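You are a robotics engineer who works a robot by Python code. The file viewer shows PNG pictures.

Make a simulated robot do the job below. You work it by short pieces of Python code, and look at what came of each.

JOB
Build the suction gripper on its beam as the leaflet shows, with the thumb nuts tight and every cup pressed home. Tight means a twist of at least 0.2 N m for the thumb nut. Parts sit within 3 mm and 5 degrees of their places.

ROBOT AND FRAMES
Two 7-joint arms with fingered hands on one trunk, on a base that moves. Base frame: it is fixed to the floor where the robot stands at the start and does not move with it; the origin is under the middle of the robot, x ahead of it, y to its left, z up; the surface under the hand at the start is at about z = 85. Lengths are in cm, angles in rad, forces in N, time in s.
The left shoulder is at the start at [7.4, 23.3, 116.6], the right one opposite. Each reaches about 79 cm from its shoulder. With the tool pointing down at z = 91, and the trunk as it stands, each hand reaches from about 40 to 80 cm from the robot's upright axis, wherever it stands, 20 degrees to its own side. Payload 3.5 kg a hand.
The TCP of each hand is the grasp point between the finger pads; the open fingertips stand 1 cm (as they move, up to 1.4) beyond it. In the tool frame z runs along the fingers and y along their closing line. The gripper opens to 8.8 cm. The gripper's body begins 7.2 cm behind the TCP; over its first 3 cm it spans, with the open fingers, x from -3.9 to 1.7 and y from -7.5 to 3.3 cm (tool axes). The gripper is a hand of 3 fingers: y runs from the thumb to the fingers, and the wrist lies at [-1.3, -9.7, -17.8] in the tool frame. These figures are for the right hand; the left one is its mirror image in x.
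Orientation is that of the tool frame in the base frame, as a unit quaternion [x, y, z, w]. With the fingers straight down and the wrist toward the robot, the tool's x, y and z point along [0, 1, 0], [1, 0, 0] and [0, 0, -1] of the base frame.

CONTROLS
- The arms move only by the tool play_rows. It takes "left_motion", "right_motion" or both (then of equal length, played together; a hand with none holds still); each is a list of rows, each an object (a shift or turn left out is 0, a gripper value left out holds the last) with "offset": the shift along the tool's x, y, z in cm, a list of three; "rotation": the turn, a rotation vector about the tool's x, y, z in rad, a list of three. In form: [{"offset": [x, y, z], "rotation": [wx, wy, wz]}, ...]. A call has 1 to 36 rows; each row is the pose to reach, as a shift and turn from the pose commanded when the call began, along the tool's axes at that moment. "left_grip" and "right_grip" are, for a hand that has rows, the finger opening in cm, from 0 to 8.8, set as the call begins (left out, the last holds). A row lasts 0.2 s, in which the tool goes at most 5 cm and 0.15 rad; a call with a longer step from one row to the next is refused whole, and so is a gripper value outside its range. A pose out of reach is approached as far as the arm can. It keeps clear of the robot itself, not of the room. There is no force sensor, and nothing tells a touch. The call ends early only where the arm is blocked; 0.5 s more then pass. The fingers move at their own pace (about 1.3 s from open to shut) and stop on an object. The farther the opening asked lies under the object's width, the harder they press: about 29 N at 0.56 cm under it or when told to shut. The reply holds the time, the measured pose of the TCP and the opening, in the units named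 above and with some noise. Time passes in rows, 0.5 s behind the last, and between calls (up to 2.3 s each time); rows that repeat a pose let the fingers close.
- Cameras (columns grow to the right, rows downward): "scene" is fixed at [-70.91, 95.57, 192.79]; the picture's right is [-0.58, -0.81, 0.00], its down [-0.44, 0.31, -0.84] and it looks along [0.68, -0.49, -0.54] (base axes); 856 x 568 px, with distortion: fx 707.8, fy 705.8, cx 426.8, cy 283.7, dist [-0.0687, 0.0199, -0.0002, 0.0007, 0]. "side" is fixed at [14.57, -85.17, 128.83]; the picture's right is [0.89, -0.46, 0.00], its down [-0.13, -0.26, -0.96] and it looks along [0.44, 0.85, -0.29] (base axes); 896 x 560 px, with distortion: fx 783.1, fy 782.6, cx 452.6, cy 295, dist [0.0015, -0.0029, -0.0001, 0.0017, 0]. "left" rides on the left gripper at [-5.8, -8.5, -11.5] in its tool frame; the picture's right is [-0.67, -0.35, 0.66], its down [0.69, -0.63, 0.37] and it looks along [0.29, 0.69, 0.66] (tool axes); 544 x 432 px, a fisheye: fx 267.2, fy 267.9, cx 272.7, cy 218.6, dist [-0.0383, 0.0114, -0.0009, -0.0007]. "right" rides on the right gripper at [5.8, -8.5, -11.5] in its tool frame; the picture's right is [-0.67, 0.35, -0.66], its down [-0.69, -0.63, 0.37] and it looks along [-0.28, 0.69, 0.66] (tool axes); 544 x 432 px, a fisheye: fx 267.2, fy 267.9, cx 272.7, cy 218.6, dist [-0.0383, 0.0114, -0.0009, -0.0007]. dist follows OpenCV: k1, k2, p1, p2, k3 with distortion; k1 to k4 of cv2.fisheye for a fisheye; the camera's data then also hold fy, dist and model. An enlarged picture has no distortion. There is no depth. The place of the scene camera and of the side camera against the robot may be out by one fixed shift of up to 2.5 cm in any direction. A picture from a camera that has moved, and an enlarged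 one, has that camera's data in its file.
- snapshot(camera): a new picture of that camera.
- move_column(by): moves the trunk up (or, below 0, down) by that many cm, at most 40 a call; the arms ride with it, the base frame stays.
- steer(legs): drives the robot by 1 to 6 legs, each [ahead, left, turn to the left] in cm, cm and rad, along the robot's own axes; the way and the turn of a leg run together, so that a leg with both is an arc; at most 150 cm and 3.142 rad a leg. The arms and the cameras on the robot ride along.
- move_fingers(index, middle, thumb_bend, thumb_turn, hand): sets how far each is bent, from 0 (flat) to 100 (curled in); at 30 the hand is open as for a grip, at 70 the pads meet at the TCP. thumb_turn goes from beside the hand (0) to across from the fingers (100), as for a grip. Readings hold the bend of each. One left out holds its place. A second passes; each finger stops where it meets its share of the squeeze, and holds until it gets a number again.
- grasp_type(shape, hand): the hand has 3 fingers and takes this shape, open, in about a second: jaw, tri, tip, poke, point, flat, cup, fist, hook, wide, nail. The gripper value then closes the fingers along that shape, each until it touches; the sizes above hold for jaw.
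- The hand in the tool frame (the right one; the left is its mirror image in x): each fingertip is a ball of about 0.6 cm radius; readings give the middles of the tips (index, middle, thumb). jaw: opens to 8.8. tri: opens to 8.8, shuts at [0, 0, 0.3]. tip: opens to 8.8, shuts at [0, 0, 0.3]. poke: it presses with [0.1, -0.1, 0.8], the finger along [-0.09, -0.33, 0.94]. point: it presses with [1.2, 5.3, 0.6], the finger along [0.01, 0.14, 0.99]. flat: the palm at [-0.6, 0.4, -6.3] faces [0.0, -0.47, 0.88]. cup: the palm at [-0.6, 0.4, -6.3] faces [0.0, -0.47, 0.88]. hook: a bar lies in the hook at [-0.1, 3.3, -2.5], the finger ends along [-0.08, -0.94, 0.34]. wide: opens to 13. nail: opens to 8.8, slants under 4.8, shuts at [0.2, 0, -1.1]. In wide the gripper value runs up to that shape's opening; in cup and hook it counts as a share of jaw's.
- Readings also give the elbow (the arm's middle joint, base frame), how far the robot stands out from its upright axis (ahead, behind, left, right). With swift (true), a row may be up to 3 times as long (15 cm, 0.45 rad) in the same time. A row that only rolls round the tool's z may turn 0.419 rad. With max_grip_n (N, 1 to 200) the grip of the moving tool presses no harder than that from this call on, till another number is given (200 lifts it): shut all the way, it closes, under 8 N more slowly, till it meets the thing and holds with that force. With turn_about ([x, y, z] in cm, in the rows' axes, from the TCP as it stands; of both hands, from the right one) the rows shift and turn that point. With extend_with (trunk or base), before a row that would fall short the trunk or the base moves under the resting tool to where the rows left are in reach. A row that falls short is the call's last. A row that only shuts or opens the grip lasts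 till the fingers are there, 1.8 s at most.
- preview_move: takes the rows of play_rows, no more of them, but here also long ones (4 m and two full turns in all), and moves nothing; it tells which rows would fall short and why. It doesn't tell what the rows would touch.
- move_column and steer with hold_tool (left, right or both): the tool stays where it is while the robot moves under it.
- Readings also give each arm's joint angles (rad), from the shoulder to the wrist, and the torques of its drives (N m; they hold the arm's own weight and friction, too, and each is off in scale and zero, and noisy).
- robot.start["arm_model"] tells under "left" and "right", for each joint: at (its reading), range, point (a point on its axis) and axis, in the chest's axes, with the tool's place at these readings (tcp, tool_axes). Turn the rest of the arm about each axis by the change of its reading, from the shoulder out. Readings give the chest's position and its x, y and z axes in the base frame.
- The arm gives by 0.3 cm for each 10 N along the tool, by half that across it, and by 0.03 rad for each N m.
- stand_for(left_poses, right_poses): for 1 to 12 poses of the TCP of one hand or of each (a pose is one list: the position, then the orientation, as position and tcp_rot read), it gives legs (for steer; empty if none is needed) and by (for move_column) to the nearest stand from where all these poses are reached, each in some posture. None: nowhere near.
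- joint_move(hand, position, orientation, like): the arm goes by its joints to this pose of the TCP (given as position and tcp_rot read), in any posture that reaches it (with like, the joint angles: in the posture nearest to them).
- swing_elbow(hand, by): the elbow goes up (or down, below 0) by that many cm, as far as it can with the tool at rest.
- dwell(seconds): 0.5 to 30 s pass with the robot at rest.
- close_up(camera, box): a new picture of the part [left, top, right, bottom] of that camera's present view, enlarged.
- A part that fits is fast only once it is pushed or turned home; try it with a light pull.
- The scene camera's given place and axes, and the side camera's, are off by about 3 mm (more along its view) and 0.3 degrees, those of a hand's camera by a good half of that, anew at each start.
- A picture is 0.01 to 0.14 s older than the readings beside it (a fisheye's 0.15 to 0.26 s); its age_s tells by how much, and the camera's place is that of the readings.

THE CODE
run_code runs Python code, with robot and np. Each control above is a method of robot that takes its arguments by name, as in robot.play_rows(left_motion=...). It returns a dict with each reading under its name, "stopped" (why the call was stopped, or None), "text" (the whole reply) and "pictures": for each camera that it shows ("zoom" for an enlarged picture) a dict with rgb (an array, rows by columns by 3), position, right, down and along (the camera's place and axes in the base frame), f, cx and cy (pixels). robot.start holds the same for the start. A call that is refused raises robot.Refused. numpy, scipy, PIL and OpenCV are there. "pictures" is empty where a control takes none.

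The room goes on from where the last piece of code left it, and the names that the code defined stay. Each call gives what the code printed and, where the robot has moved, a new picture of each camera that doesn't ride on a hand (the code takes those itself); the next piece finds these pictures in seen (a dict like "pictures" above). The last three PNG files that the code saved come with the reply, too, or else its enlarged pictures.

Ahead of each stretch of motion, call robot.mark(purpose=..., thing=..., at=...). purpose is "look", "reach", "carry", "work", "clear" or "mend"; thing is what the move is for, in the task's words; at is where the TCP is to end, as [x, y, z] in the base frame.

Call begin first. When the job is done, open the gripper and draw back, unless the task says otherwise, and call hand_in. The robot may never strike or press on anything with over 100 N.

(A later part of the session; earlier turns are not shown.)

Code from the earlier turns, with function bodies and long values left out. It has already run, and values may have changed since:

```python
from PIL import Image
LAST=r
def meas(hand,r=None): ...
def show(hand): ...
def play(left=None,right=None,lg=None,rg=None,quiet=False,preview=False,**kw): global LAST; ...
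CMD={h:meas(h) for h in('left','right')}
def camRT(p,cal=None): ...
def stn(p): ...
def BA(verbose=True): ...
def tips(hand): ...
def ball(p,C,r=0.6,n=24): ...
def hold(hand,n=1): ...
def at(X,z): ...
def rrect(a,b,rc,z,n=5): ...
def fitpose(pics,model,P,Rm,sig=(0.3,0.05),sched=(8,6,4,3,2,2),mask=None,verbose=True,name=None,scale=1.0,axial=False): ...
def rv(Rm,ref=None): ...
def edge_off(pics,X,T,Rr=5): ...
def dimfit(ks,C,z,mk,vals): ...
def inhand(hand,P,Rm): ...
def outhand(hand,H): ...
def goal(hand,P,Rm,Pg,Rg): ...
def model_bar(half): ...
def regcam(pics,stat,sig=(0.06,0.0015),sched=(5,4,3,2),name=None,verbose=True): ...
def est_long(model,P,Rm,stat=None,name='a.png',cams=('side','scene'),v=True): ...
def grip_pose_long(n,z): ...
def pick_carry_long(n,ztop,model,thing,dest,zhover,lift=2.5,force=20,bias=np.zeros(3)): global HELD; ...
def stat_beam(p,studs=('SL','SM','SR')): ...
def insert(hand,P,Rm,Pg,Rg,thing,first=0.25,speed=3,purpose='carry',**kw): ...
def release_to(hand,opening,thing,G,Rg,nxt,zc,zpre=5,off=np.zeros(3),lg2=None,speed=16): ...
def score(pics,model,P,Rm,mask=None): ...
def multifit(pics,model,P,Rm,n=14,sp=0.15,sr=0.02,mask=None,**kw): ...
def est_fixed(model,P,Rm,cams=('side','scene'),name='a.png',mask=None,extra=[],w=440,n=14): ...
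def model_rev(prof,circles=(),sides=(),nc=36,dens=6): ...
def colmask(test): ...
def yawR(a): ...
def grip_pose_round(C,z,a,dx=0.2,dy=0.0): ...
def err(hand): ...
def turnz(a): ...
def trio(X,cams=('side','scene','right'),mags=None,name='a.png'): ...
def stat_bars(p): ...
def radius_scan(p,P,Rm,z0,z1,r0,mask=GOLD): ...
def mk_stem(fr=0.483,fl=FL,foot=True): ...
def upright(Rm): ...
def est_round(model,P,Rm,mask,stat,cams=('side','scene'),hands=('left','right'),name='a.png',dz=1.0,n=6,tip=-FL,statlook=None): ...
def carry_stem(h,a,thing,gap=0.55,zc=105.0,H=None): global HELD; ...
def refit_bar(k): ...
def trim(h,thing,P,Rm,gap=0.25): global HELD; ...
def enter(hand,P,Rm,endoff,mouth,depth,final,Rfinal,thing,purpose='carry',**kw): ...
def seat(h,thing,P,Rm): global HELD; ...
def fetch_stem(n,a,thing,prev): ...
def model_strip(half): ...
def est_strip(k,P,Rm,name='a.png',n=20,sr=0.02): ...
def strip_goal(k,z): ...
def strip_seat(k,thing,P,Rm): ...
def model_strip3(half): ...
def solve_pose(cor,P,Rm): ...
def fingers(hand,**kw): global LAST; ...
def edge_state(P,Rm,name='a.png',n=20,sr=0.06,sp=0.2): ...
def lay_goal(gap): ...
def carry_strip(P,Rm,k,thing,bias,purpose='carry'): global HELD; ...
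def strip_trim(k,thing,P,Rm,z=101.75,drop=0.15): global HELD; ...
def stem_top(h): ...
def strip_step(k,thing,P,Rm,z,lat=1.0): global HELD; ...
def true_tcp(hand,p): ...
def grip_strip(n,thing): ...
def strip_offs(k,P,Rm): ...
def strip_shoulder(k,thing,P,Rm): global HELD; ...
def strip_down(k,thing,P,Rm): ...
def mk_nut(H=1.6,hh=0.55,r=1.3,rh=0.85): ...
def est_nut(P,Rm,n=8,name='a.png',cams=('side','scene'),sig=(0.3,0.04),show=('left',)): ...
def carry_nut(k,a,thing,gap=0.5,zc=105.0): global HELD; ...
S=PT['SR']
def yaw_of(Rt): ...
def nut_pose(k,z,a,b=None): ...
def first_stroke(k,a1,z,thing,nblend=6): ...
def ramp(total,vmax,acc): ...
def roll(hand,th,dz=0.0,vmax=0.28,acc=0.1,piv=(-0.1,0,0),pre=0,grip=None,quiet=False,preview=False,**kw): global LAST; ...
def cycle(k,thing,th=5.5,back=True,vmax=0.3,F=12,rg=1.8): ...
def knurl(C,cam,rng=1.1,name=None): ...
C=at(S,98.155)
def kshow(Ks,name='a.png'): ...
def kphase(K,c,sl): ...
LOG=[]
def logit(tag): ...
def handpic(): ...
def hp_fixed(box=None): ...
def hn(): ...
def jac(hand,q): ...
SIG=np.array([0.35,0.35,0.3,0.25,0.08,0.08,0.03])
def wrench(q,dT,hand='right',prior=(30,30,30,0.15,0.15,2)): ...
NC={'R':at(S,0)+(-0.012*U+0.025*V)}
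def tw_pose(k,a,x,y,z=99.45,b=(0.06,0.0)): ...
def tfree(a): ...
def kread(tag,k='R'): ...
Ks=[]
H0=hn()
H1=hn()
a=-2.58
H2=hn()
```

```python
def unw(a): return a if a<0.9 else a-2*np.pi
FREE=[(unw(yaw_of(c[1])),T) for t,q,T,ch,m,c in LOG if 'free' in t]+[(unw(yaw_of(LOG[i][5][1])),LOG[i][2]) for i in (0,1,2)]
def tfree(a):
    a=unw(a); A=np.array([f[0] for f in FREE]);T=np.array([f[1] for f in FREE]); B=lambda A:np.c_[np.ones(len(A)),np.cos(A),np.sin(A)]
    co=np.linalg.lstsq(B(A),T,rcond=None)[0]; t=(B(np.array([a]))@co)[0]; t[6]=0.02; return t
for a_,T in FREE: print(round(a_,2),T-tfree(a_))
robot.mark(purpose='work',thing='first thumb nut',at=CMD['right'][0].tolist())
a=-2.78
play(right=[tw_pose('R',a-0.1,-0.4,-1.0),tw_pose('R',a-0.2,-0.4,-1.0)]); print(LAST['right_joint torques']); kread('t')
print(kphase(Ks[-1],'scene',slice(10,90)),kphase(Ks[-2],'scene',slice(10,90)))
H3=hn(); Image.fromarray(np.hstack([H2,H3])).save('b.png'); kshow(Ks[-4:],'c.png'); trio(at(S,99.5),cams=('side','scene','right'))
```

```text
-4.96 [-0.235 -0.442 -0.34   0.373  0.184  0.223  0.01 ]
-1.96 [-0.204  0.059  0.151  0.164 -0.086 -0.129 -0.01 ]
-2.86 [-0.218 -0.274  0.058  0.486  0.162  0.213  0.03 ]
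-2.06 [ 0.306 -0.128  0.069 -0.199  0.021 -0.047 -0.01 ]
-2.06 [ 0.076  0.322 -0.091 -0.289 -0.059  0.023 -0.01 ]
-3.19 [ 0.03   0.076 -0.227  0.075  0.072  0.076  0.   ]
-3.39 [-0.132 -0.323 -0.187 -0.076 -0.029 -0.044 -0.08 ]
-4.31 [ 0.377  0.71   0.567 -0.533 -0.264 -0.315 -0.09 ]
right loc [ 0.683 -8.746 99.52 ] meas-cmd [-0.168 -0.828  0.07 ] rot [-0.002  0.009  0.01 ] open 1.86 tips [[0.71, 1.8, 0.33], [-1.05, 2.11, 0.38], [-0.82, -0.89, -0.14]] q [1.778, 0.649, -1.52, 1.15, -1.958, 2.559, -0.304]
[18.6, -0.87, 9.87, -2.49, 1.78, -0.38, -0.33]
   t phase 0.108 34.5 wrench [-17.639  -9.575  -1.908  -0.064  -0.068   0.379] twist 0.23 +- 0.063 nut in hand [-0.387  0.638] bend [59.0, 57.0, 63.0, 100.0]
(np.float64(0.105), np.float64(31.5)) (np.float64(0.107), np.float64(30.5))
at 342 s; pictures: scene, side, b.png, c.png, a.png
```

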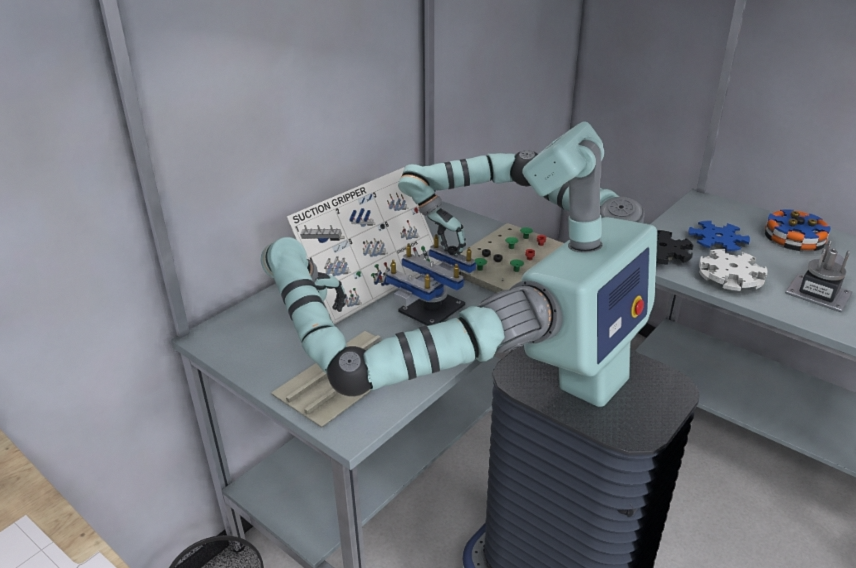

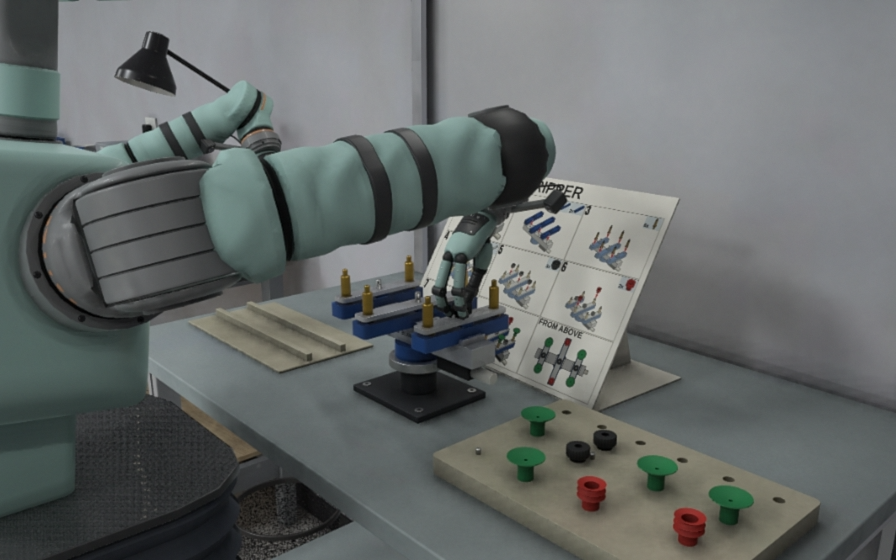

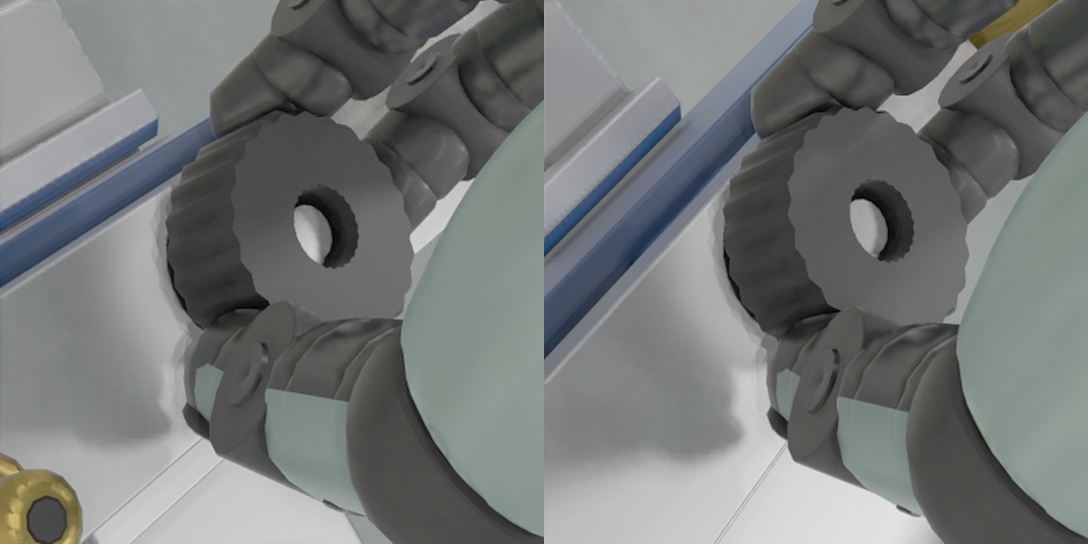

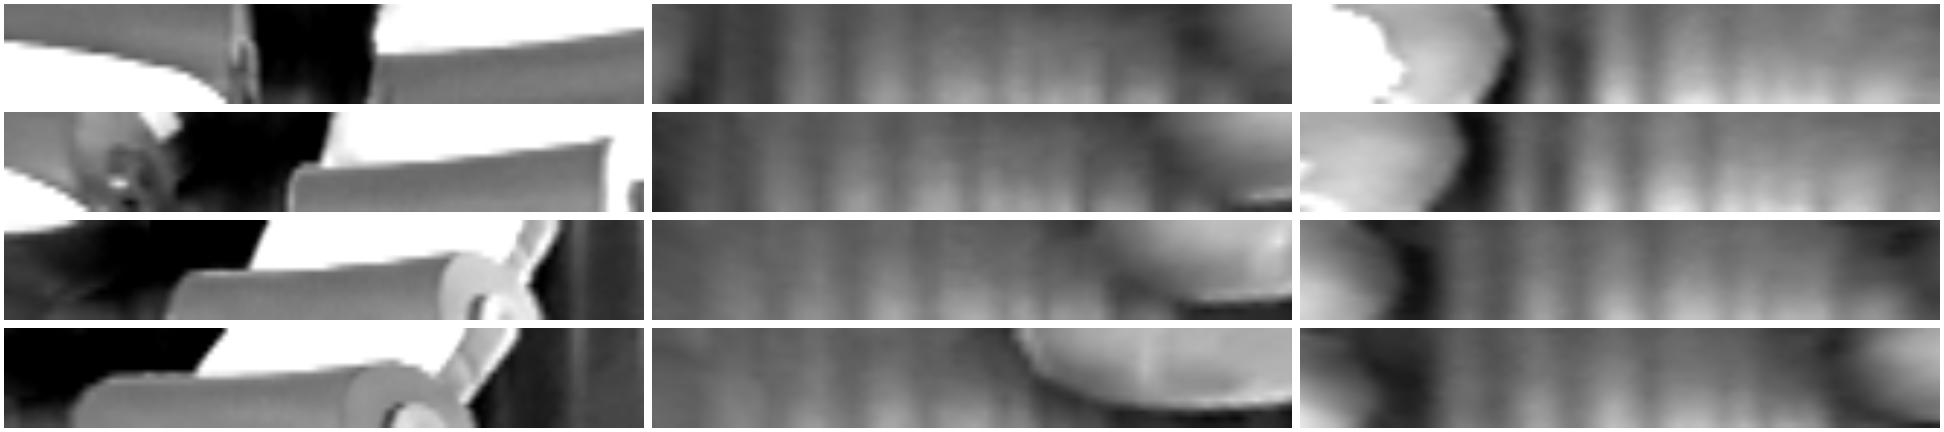

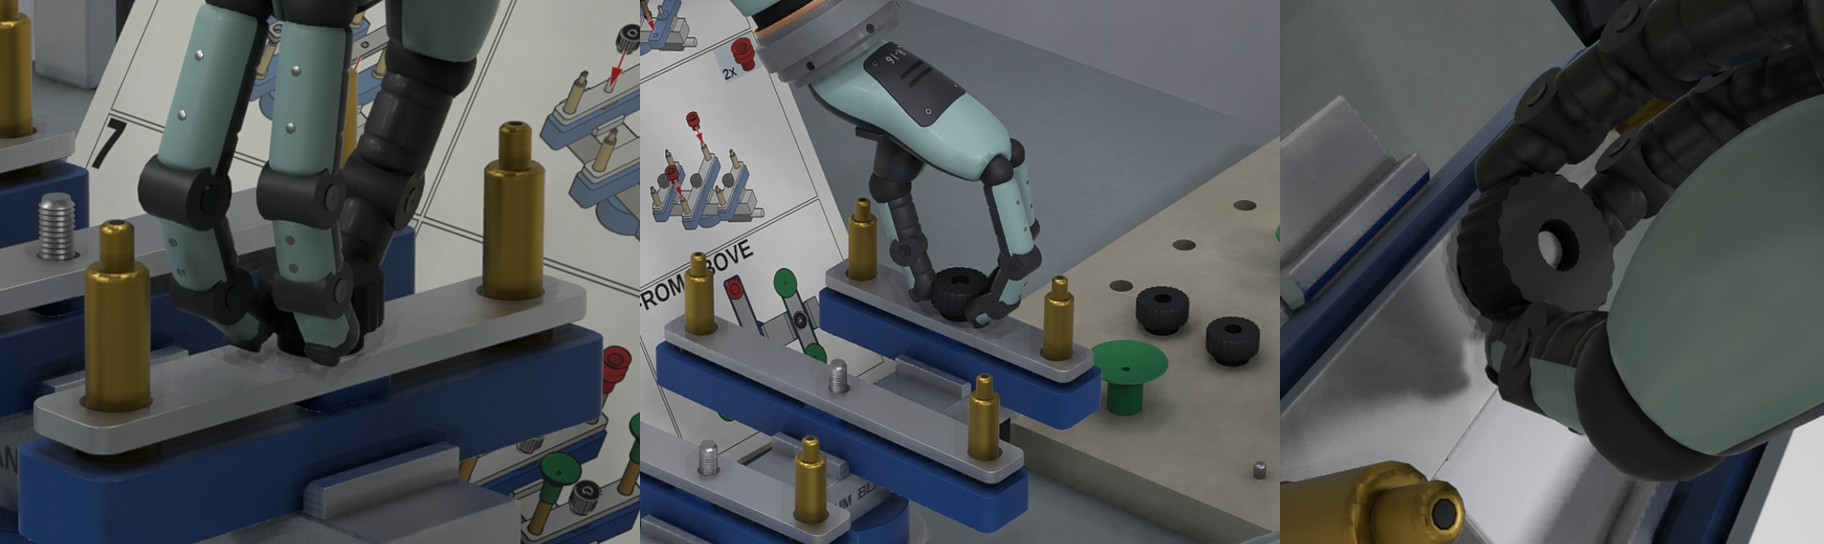

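```python
robot.mark(purpose='work',thing='first thumb nut',at=CMD['right'][0].tolist())
a=-2.98
play(right=[tw_pose('R',a-0.04,-0.65,-1.05),tw_pose('R',a-0.08,-0.9,-1.1)]); print(LAST['right_joint torques']); kread('t')
for K in Ks[-3:]: print(kphase(K,'scene',slice(10,90)),kphase(K,'left',slice(30,130)))
H4=hn(); Image.fromarray(np.hstack([H3,H4])).save('b.png'); kshow(Ks[-4:],'c.png'); trio(at(S,99.5),cams=('side','scene','right'))
```

```text
right loc [ 0.73  -8.686 99.37 ] meas-cmd [-0.221 -1.199 -0.08 ] rot [-0.007  0.005  0.011] open 1.88 tips [[0.86, 1.88, 0.28], [-1.05, 2.11, 0.38], [-0.79, -0.74, -0.1]] q [1.756, 0.648, -1.48, 1.133, -1.95, 2.548, -0.218]
[20.64, -4.48, 10.93, -2.31, 2.48, -0.69, -0.6]
   t phase -0.106 9.2 wrench [-26.488 -11.659  -2.192  -0.116  -0.026   0.366] twist 0.143 +- 0.063 nut in hand [-0.28   0.719] bend [58.0, 56.0, 64.0, 100.0]
(np.float64(0.107), np.float64(30.5)) (np.float64(0.096), np.float64(78.2))
(np.float64(0.105), np.float64(31.5)) (np.float64(0.086), np.float64(69.7))
(np.float64(0.071), np.float64(25.4)) (np.float64(0.125), np.float64(71.0))
at 343 s; pictures: scene, side, b.png, c.png, a.png
```

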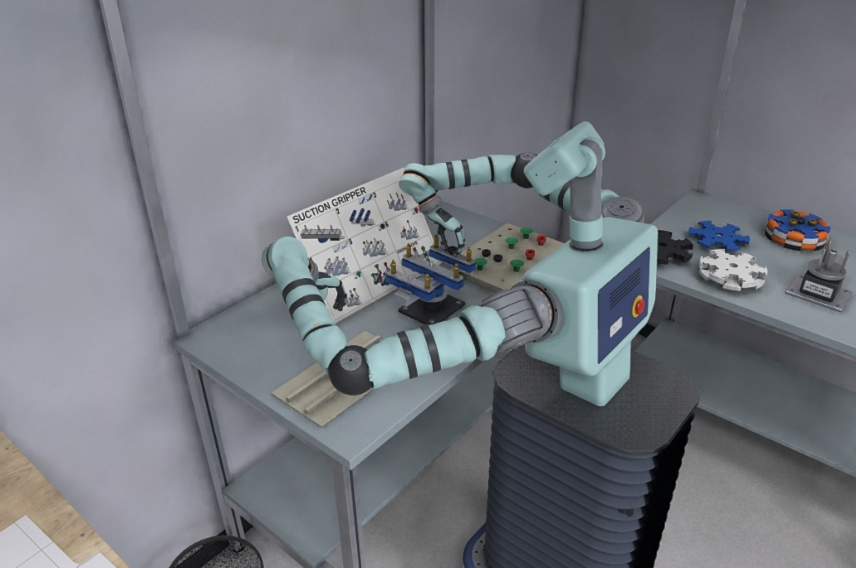

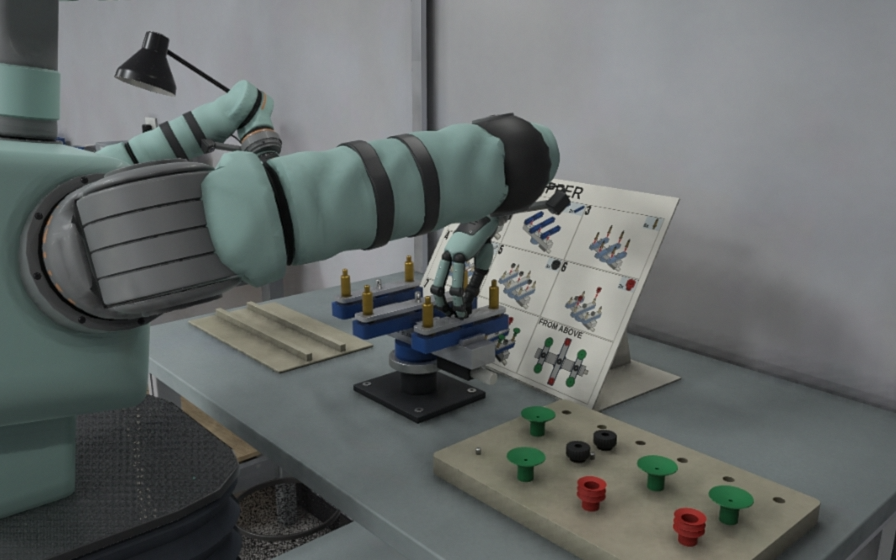

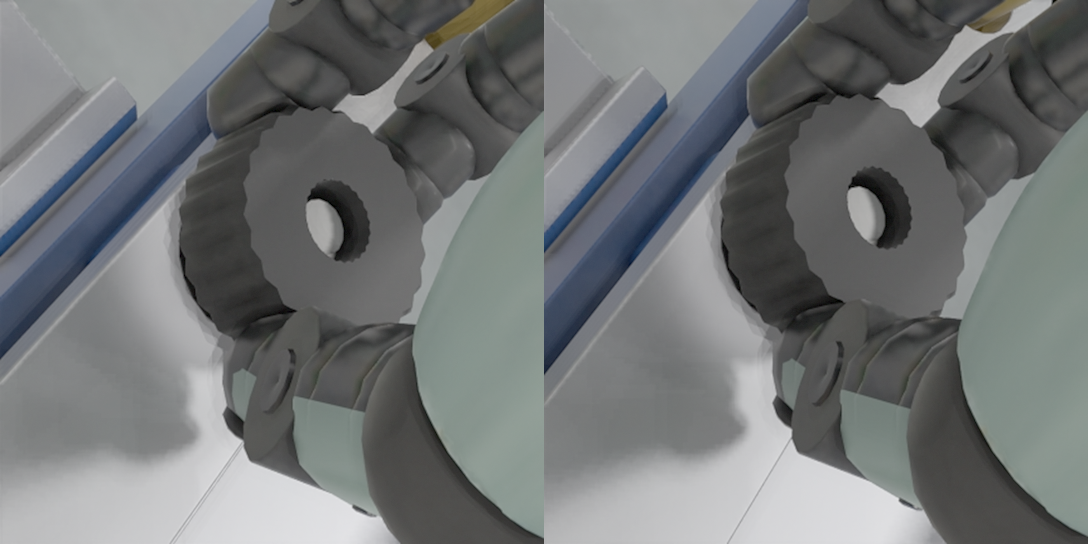

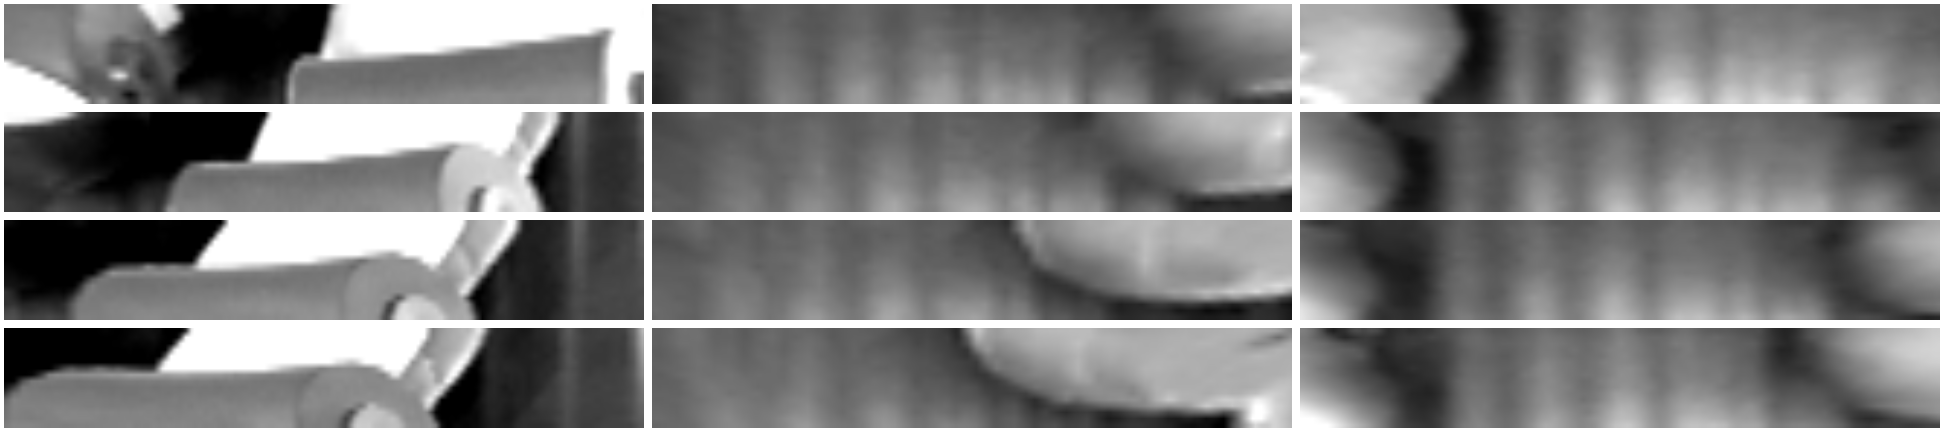

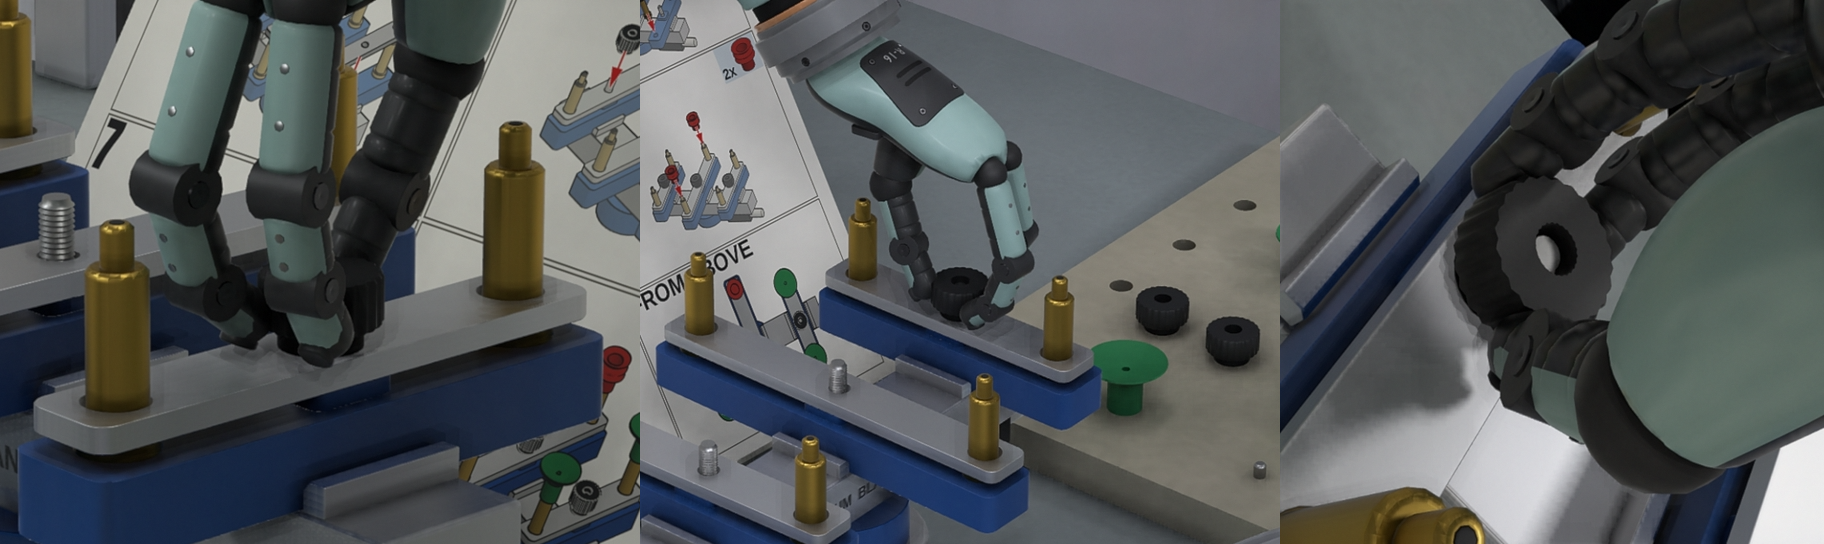

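```python
robot.mark(purpose='work',thing='first thumb nut',at=CMD['right'][0].tolist())
a=-3.06
play(right=[tw_pose('R',a,-0.5,-0.6),tw_pose('R',a,-0.1,-0.2),tw_pose('R',a,0.1,0)],rg=3.2); logit('free')
FREE.append((a,np.array(LAST['right_joint torques'])))
a=-1.57
n=11; rows=[tw_pose('R',-3.06+(a+3.06)*(i+1)/n,0.1,0,z=99.4) for i in range(n)]+[tw_pose('R',a,0.5,0.15,z=99.38),tw_pose('R',a,0.85,0.45,z=99.38)]
play(right=rows); logit('free'); TF=np.array(LAST['right_joint torques'])
def pread(tag,k='R',sl=slice(70,170)):
    K={c:knurl(C,c) for c in ('side','scene','left')}; Ks.append(K); logit(tag)
    q=LAST['right_joint angles']; Pm,Rt=meas('right'); c=Rt.T@(at(NC[k],Pm[2])-Pm); t=np.array(LAST['right_fingertips'][2]); d=t-c; d[2]=0; n=d/np.linalg.norm(d)
    rc=c+1.3*n; rc[2]=t[2]
    J=jac('right',q); Jc=J[:,:3]+np.cross(J[:,3:],rc/100)
    F=np.linalg.lstsq(Jc/SIG[:,None],(np.array(LAST['right_joint torques'])-TF)/SIG,rcond=None)[0]
    f=n[0]*F[1]-n[1]*F[0]; N=-n@F
    print('  ',tag,'phase',*kphase(K,'scene',sl),'force',F,'lead',round(np.degrees(np.arctan2(n[0],-n[1]))),'dist',round(np.linalg.norm(d),2),'N',round(N,1),'f',round(f,1),'twist',round(f*0.013,3),'thumb z',round((Pm+Rt@t)[2]-98.14,2),'res',np.array(LAST['right_joint torques'])-TF-Jc@F,LAST['right_bend'])
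Ks=[]; pread('free')
trio(at(S,99.5),cams=('side','scene','right'))
```

```text
right loc [ 0.04  -8.596 99.49 ] meas-cmd [ 0.103 -0.023  0.04 ] rot [-0.001  0.002  0.001] open 3.14 tips [[0.63, 2.41, 0.34], [-0.96, 2.52, 0.31], [-0.39, -1.97, 0.14]] q [1.724, 0.703, -1.426, 1.227, -1.939, 2.519, -0.14]
right loc [ 0.898 -9.03  99.57 ] meas-cmd [ 0.119 -0.107  0.19 ] rot [0.    0.    0.004] open 3.13 tips [[0.57, 2.14, 0.38], [-1.04, 2.2, 0.31], [0.01, -2.21, 0.16]] q [2.032, 0.674, -1.799, 1.623, -2.185, 2.232, -1.14]
   free phase 0.09 29.5 force [0. 0. 0.] lead 29 dist 1.89 N 0.0 f 0.0 twist 0.0 thumb z 1.27 res [0. 0. 0. 0. 0. 0. 0.] [55.0, 55.0, 55.0, 100.0]
at 347 s; pictures: scene, side, a.png
```

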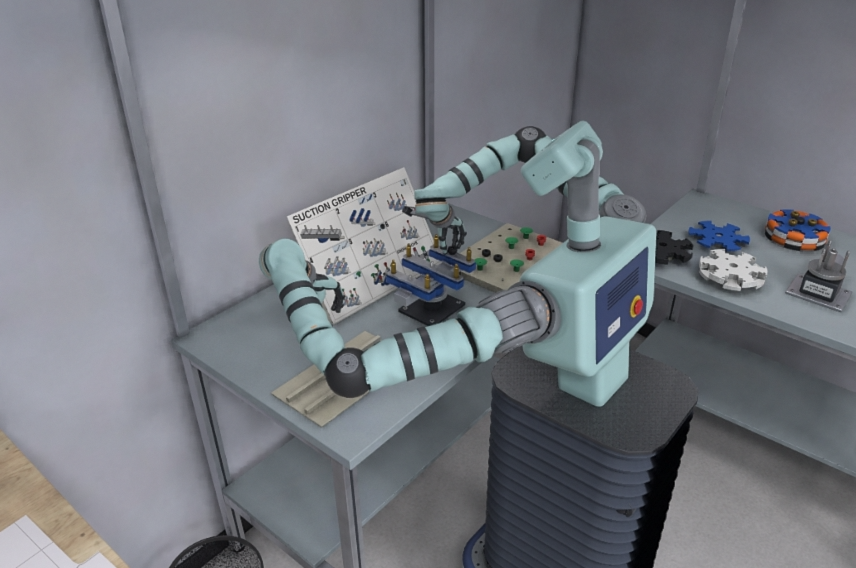

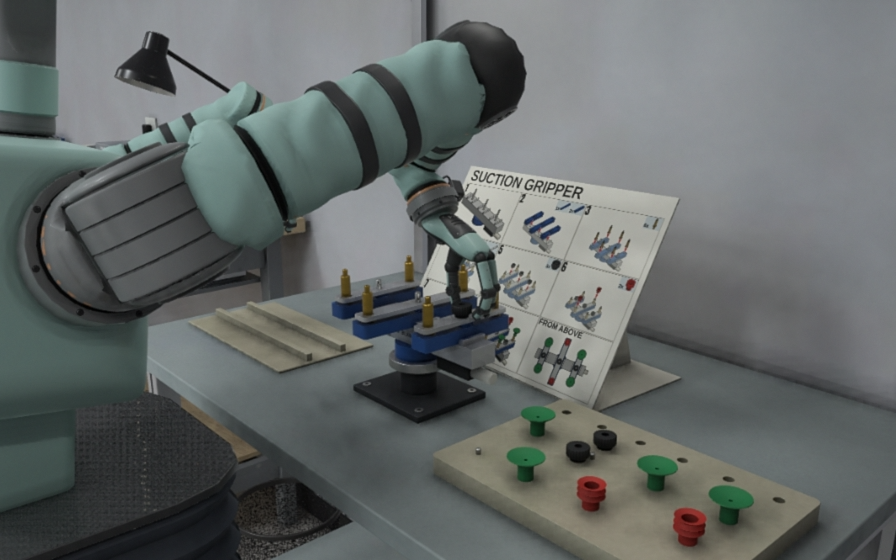

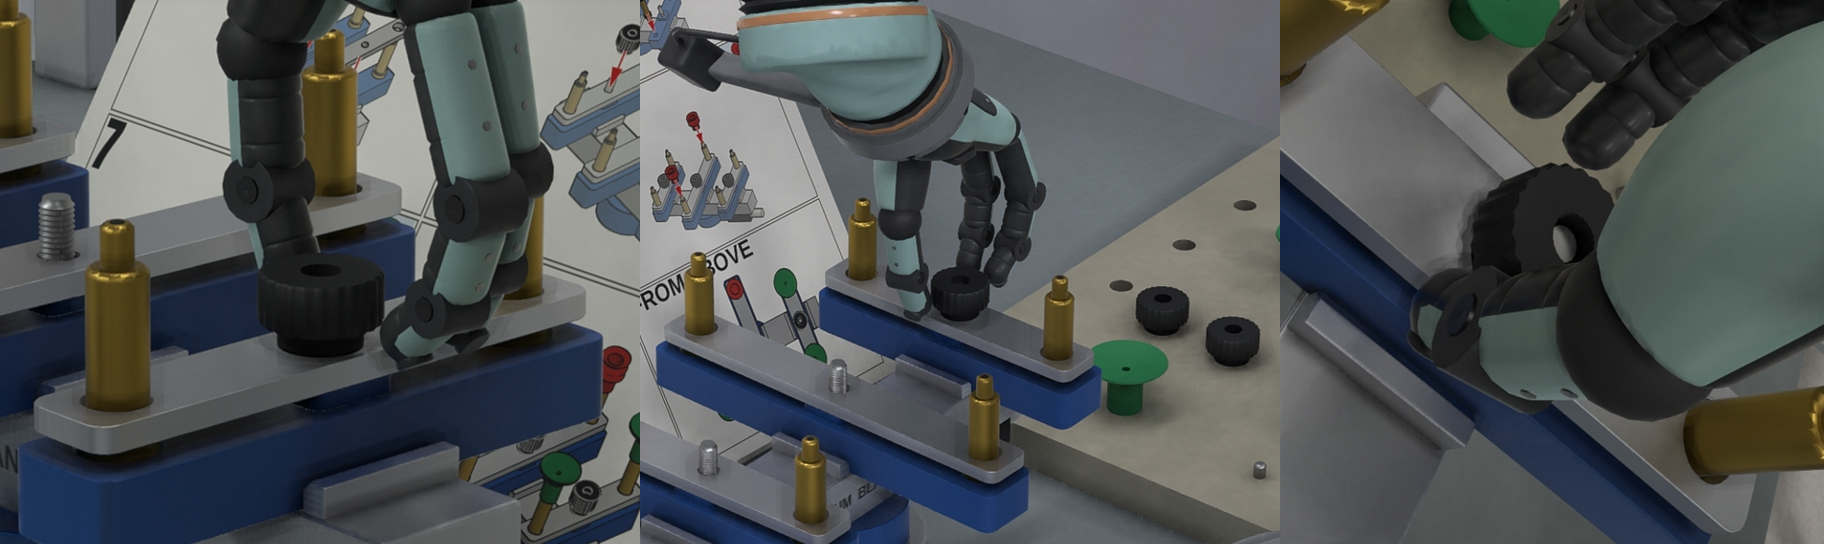

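```python
robot.mark(purpose='work',thing='first thumb nut',at=CMD['right'][0].tolist())
play(right=[tw_pose('R',a,0.8,0.45+1.15*i/4,z=99.28) for i in range(1,5)]); pread('push')
trio(at(S,99.5),cams=('side','scene','right'))
```

```text
right loc [ 0.789 -9.87  99.52 ] meas-cmd [0.06  0.203 0.24 ] rot [-0.    -0.002  0.001] open 3.39 tips [[0.57, 2.14, 0.38], [-1.04, 2.2, 0.31], [0.11, -2.84, 0.29]] q [2.016, 0.714, -1.784, 1.656, -2.217, 2.246, -1.147]
   push phase 0.089 25.6 force [-1.528  4.399  2.087] lead 32 dist 1.7 N 4.5 f 1.1 twist 0.014 thumb z 1.09 res [-0.17  -0.081  0.103 -0.269 -0.05   0.01  -0.038] [55.0, 55.0, 53.0, 100.0]
at 348 s; pictures: scene, side, a.png
```

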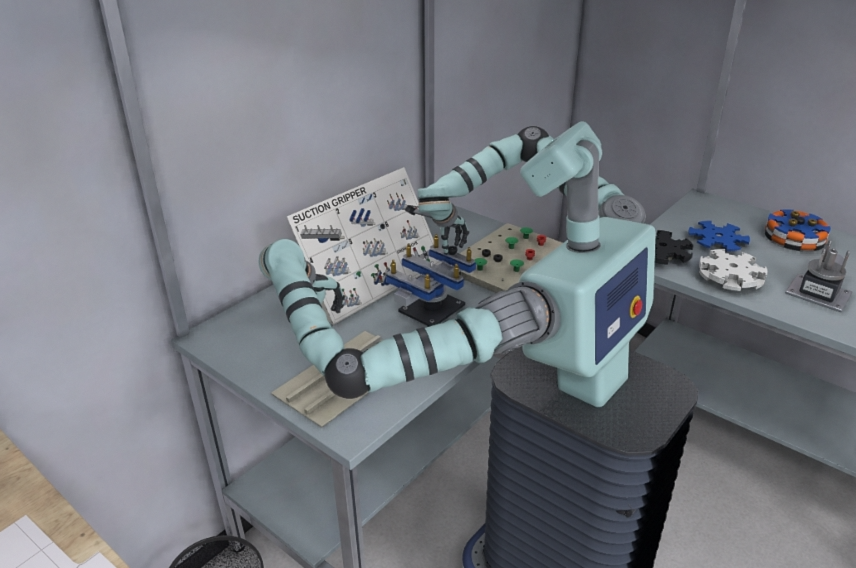

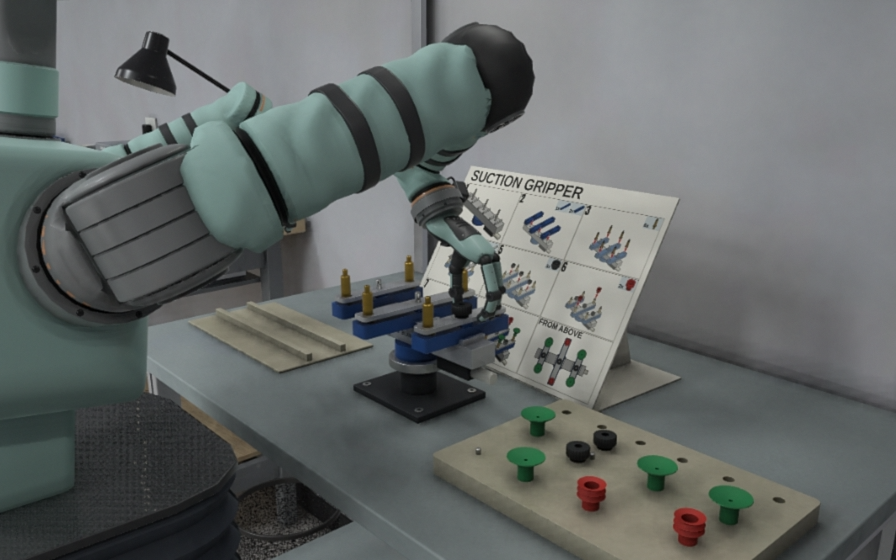

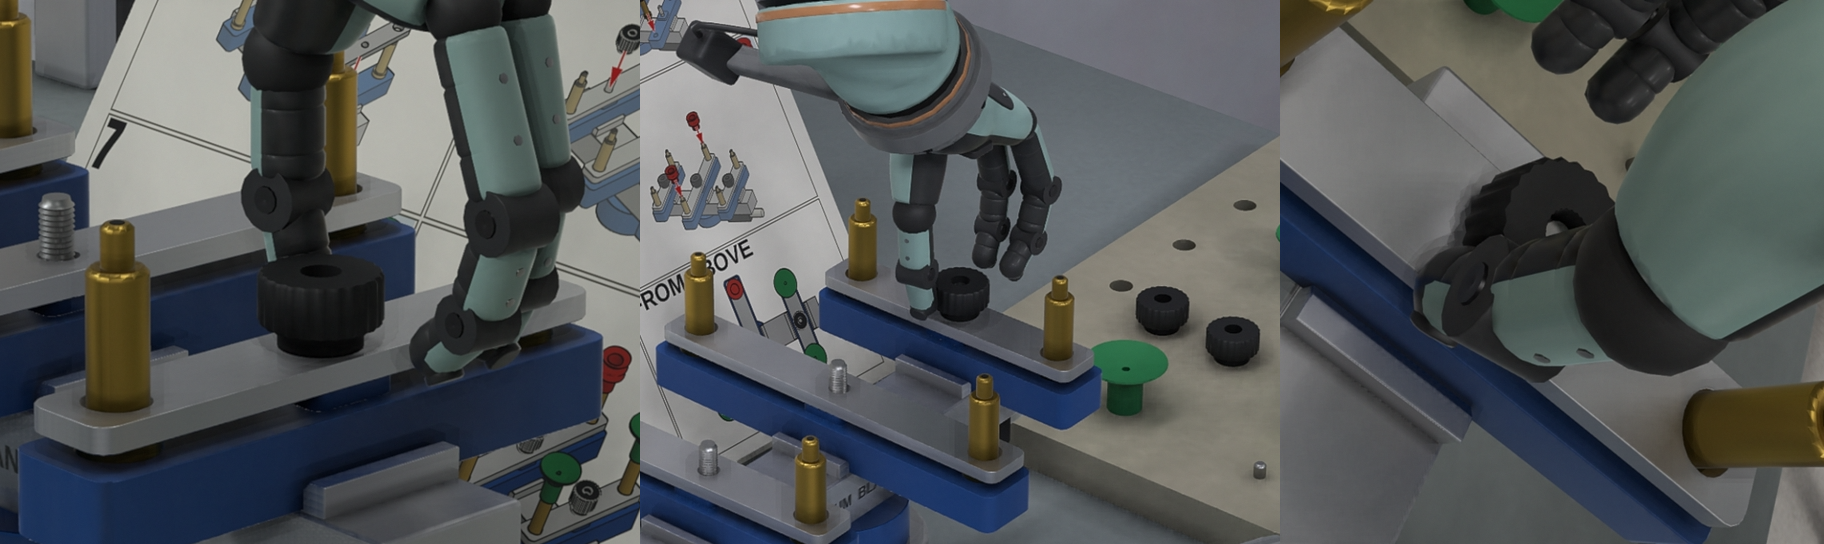

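```python
robot.mark(purpose='work',thing='first thumb nut',at=CMD['right'][0].tolist())
fingers('right',thumb_bend=75); show('right'); pread('thumb')
trio(at(S,99.5),cams=('side','scene','right'))
```

```text
None [55.0, 55.0, 61.0, 100.0] [array([  1.329, -11.907,  99.12 ]), array([ -0.281, -11.97 ,  99.19 ]), array([ 0.799, -7.228, 99.06 ])]
right loc [ 0.754 -9.768 99.5  ] meas-cmd [0.025 0.305 0.22 ] rot [0.    0.    0.001] open 3.26 tips [[0.57, 2.14, 0.38], [-1.04, 2.2, 0.31], [0.05, -2.54, 0.44]] q [2.016, 0.714, -1.782, 1.656, -2.215, 2.246, -1.147]
   thumb phase 0.089 26.3 force [-1.823  8.519  4.072] lead 33 dist 1.49 N 8.1 f 3.1 twist 0.041 thumb z 0.92 res [-0.359 -0.056  0.291 -0.279 -0.07   0.03  -0.039] [55.0, 55.0, 61.0, 100.0]
at 349 s; pictures: scene, side, a.png
```

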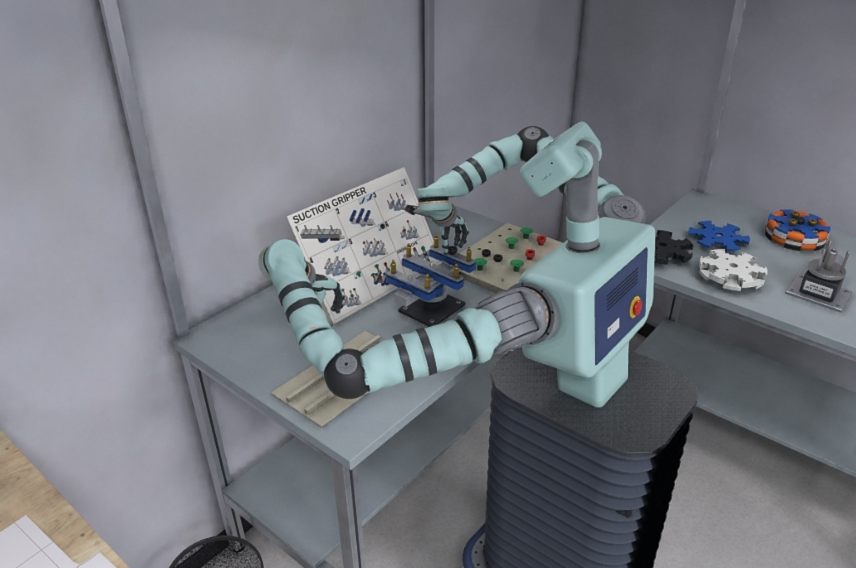

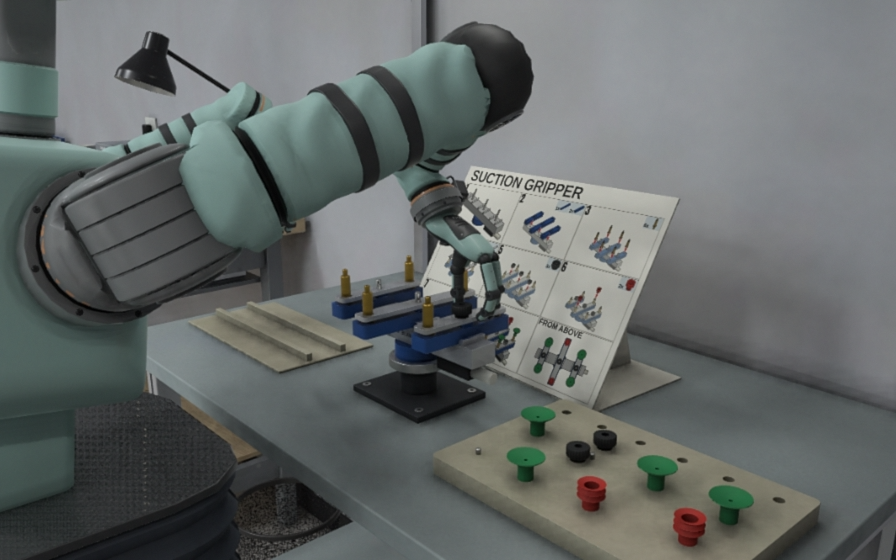

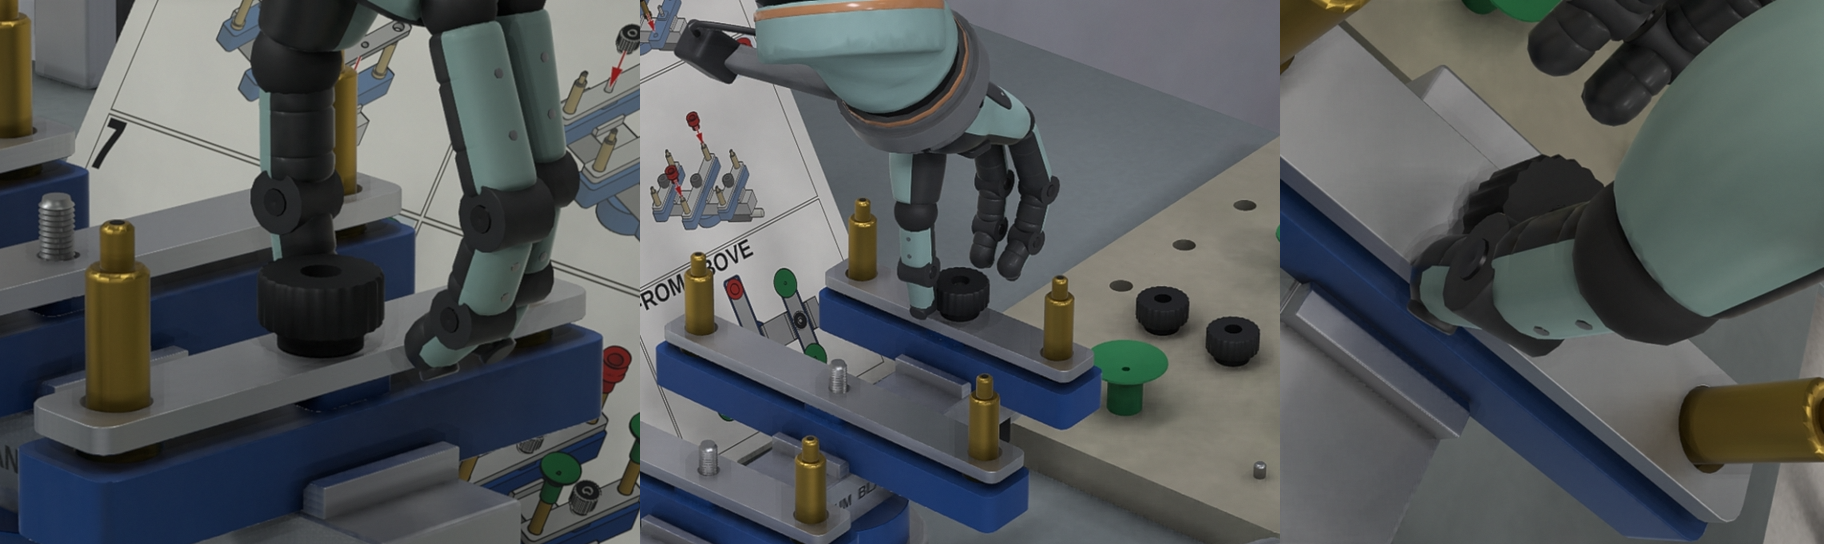

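```python
def pread(tag,k='R',sl=slice(70,170),fi=1):
    K={c:knurl(C,c) for c in ('side','scene','left')}; Ks.append(K); logit(tag)
    q=LAST['right_joint angles']; Pm,Rt=meas('right'); c=Rt.T@(at(NC[k],Pm[2])-Pm); t=np.array(LAST['right_fingertips'][fi]); d=t-c; d[2]=0; n=d/np.linalg.norm(d)
    rc=c+1.3*n; rc[2]=t[2]
    J=jac('right',q); Jc=J[:,:3]+np.cross(J[:,3:],rc/100)
    F=np.linalg.lstsq(Jc/SIG[:,None],(np.array(LAST['right_joint torques'])-TF)/SIG,rcond=None)[0]
    f=n[0]*F[1]-n[1]*F[0]; N=-n@F
    print('  ',tag,'phase',*kphase(K,'scene',sl),*kphase(K,'side',slice(40,160)),'force',F,'tip',d[:2],'phi',round(np.degrees(np.arctan2(n[0],n[1]))),'N',round(N,1),'f',round(f,1),'twist',round(f*0.013,3),'tip z',round((Pm+Rt@t)[2]-98.14,2),'res',np.array(LAST['right_joint torques'])-TF-Jc@F,LAST['right_bend'])
robot.mark(purpose='work',thing='first thumb nut',at=tw_pose('R',a,1.5,-1.1)[0].tolist())
zz=99.38
play(right=[tw_pose('R',a,x,y,z=zz) for x,y in((0.85,1.0),(0.95,0.5),(1.6,0.2),(2.2,-0.3),(2.55,-0.8),(2.55,-1.1))],rg=3.0); TF=np.array(LAST['right_joint torques']); Ks=[]; pread('free')
play(right=[tw_pose('R',a,2.55-1.1*i/4,-1.1,z=zz) for i in range(1,5)]); pread('push')
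trio(at(S,99.5),cams=('side','scene','right'))
```

```text
right loc [ 2.543 -7.345 99.52 ] meas-cmd [0.066 0.027 0.14 ] rot [-0.002  0.     0.001] open 2.75 tips [[0.5, 2.14, 0.36], [-0.88, 2.09, 0.37], [-0.03, -2.25, 0.26]] q [2.028, 0.607, -1.796, 1.508, -2.197, 2.251, -1.201]
   free phase 0.087 26.9 -0.015 55.8 force [0. 0. 0.] tip [1.677 0.967] phi 60 N 0.0 f 0.0 twist 0.0 tip z 1.01 res [0. 0. 0. 0. 0. 0. 0.] [56.0, 56.0, 58.0, 100.0]
right loc [ 1.657 -7.607 99.51 ] meas-cmd [ 0.279 -0.235  0.13 ] rot [0.    0.    0.006] open 2.85 tips [[0.5, 2.14, 0.36], [-0.8, 2.36, 0.36], [-0.03, -2.25, 0.26]] q [2.03, 0.628, -1.787, 1.566, -2.197, 2.253, -1.162]
   push phase 0.088 27.4 -0.016 59.8 force [-5.459 -3.184 -0.166] tip [0.874 1.504] phi 30 N 5.5 f 3.1 twist 0.041 tip z 1.01 res [ 0.178 -1.194 -0.412 -0.286 -0.089  0.09  -0.027] [56.0, 54.0, 58.0, 100.0]
at 352 s; pictures: scene, side, a.png
```

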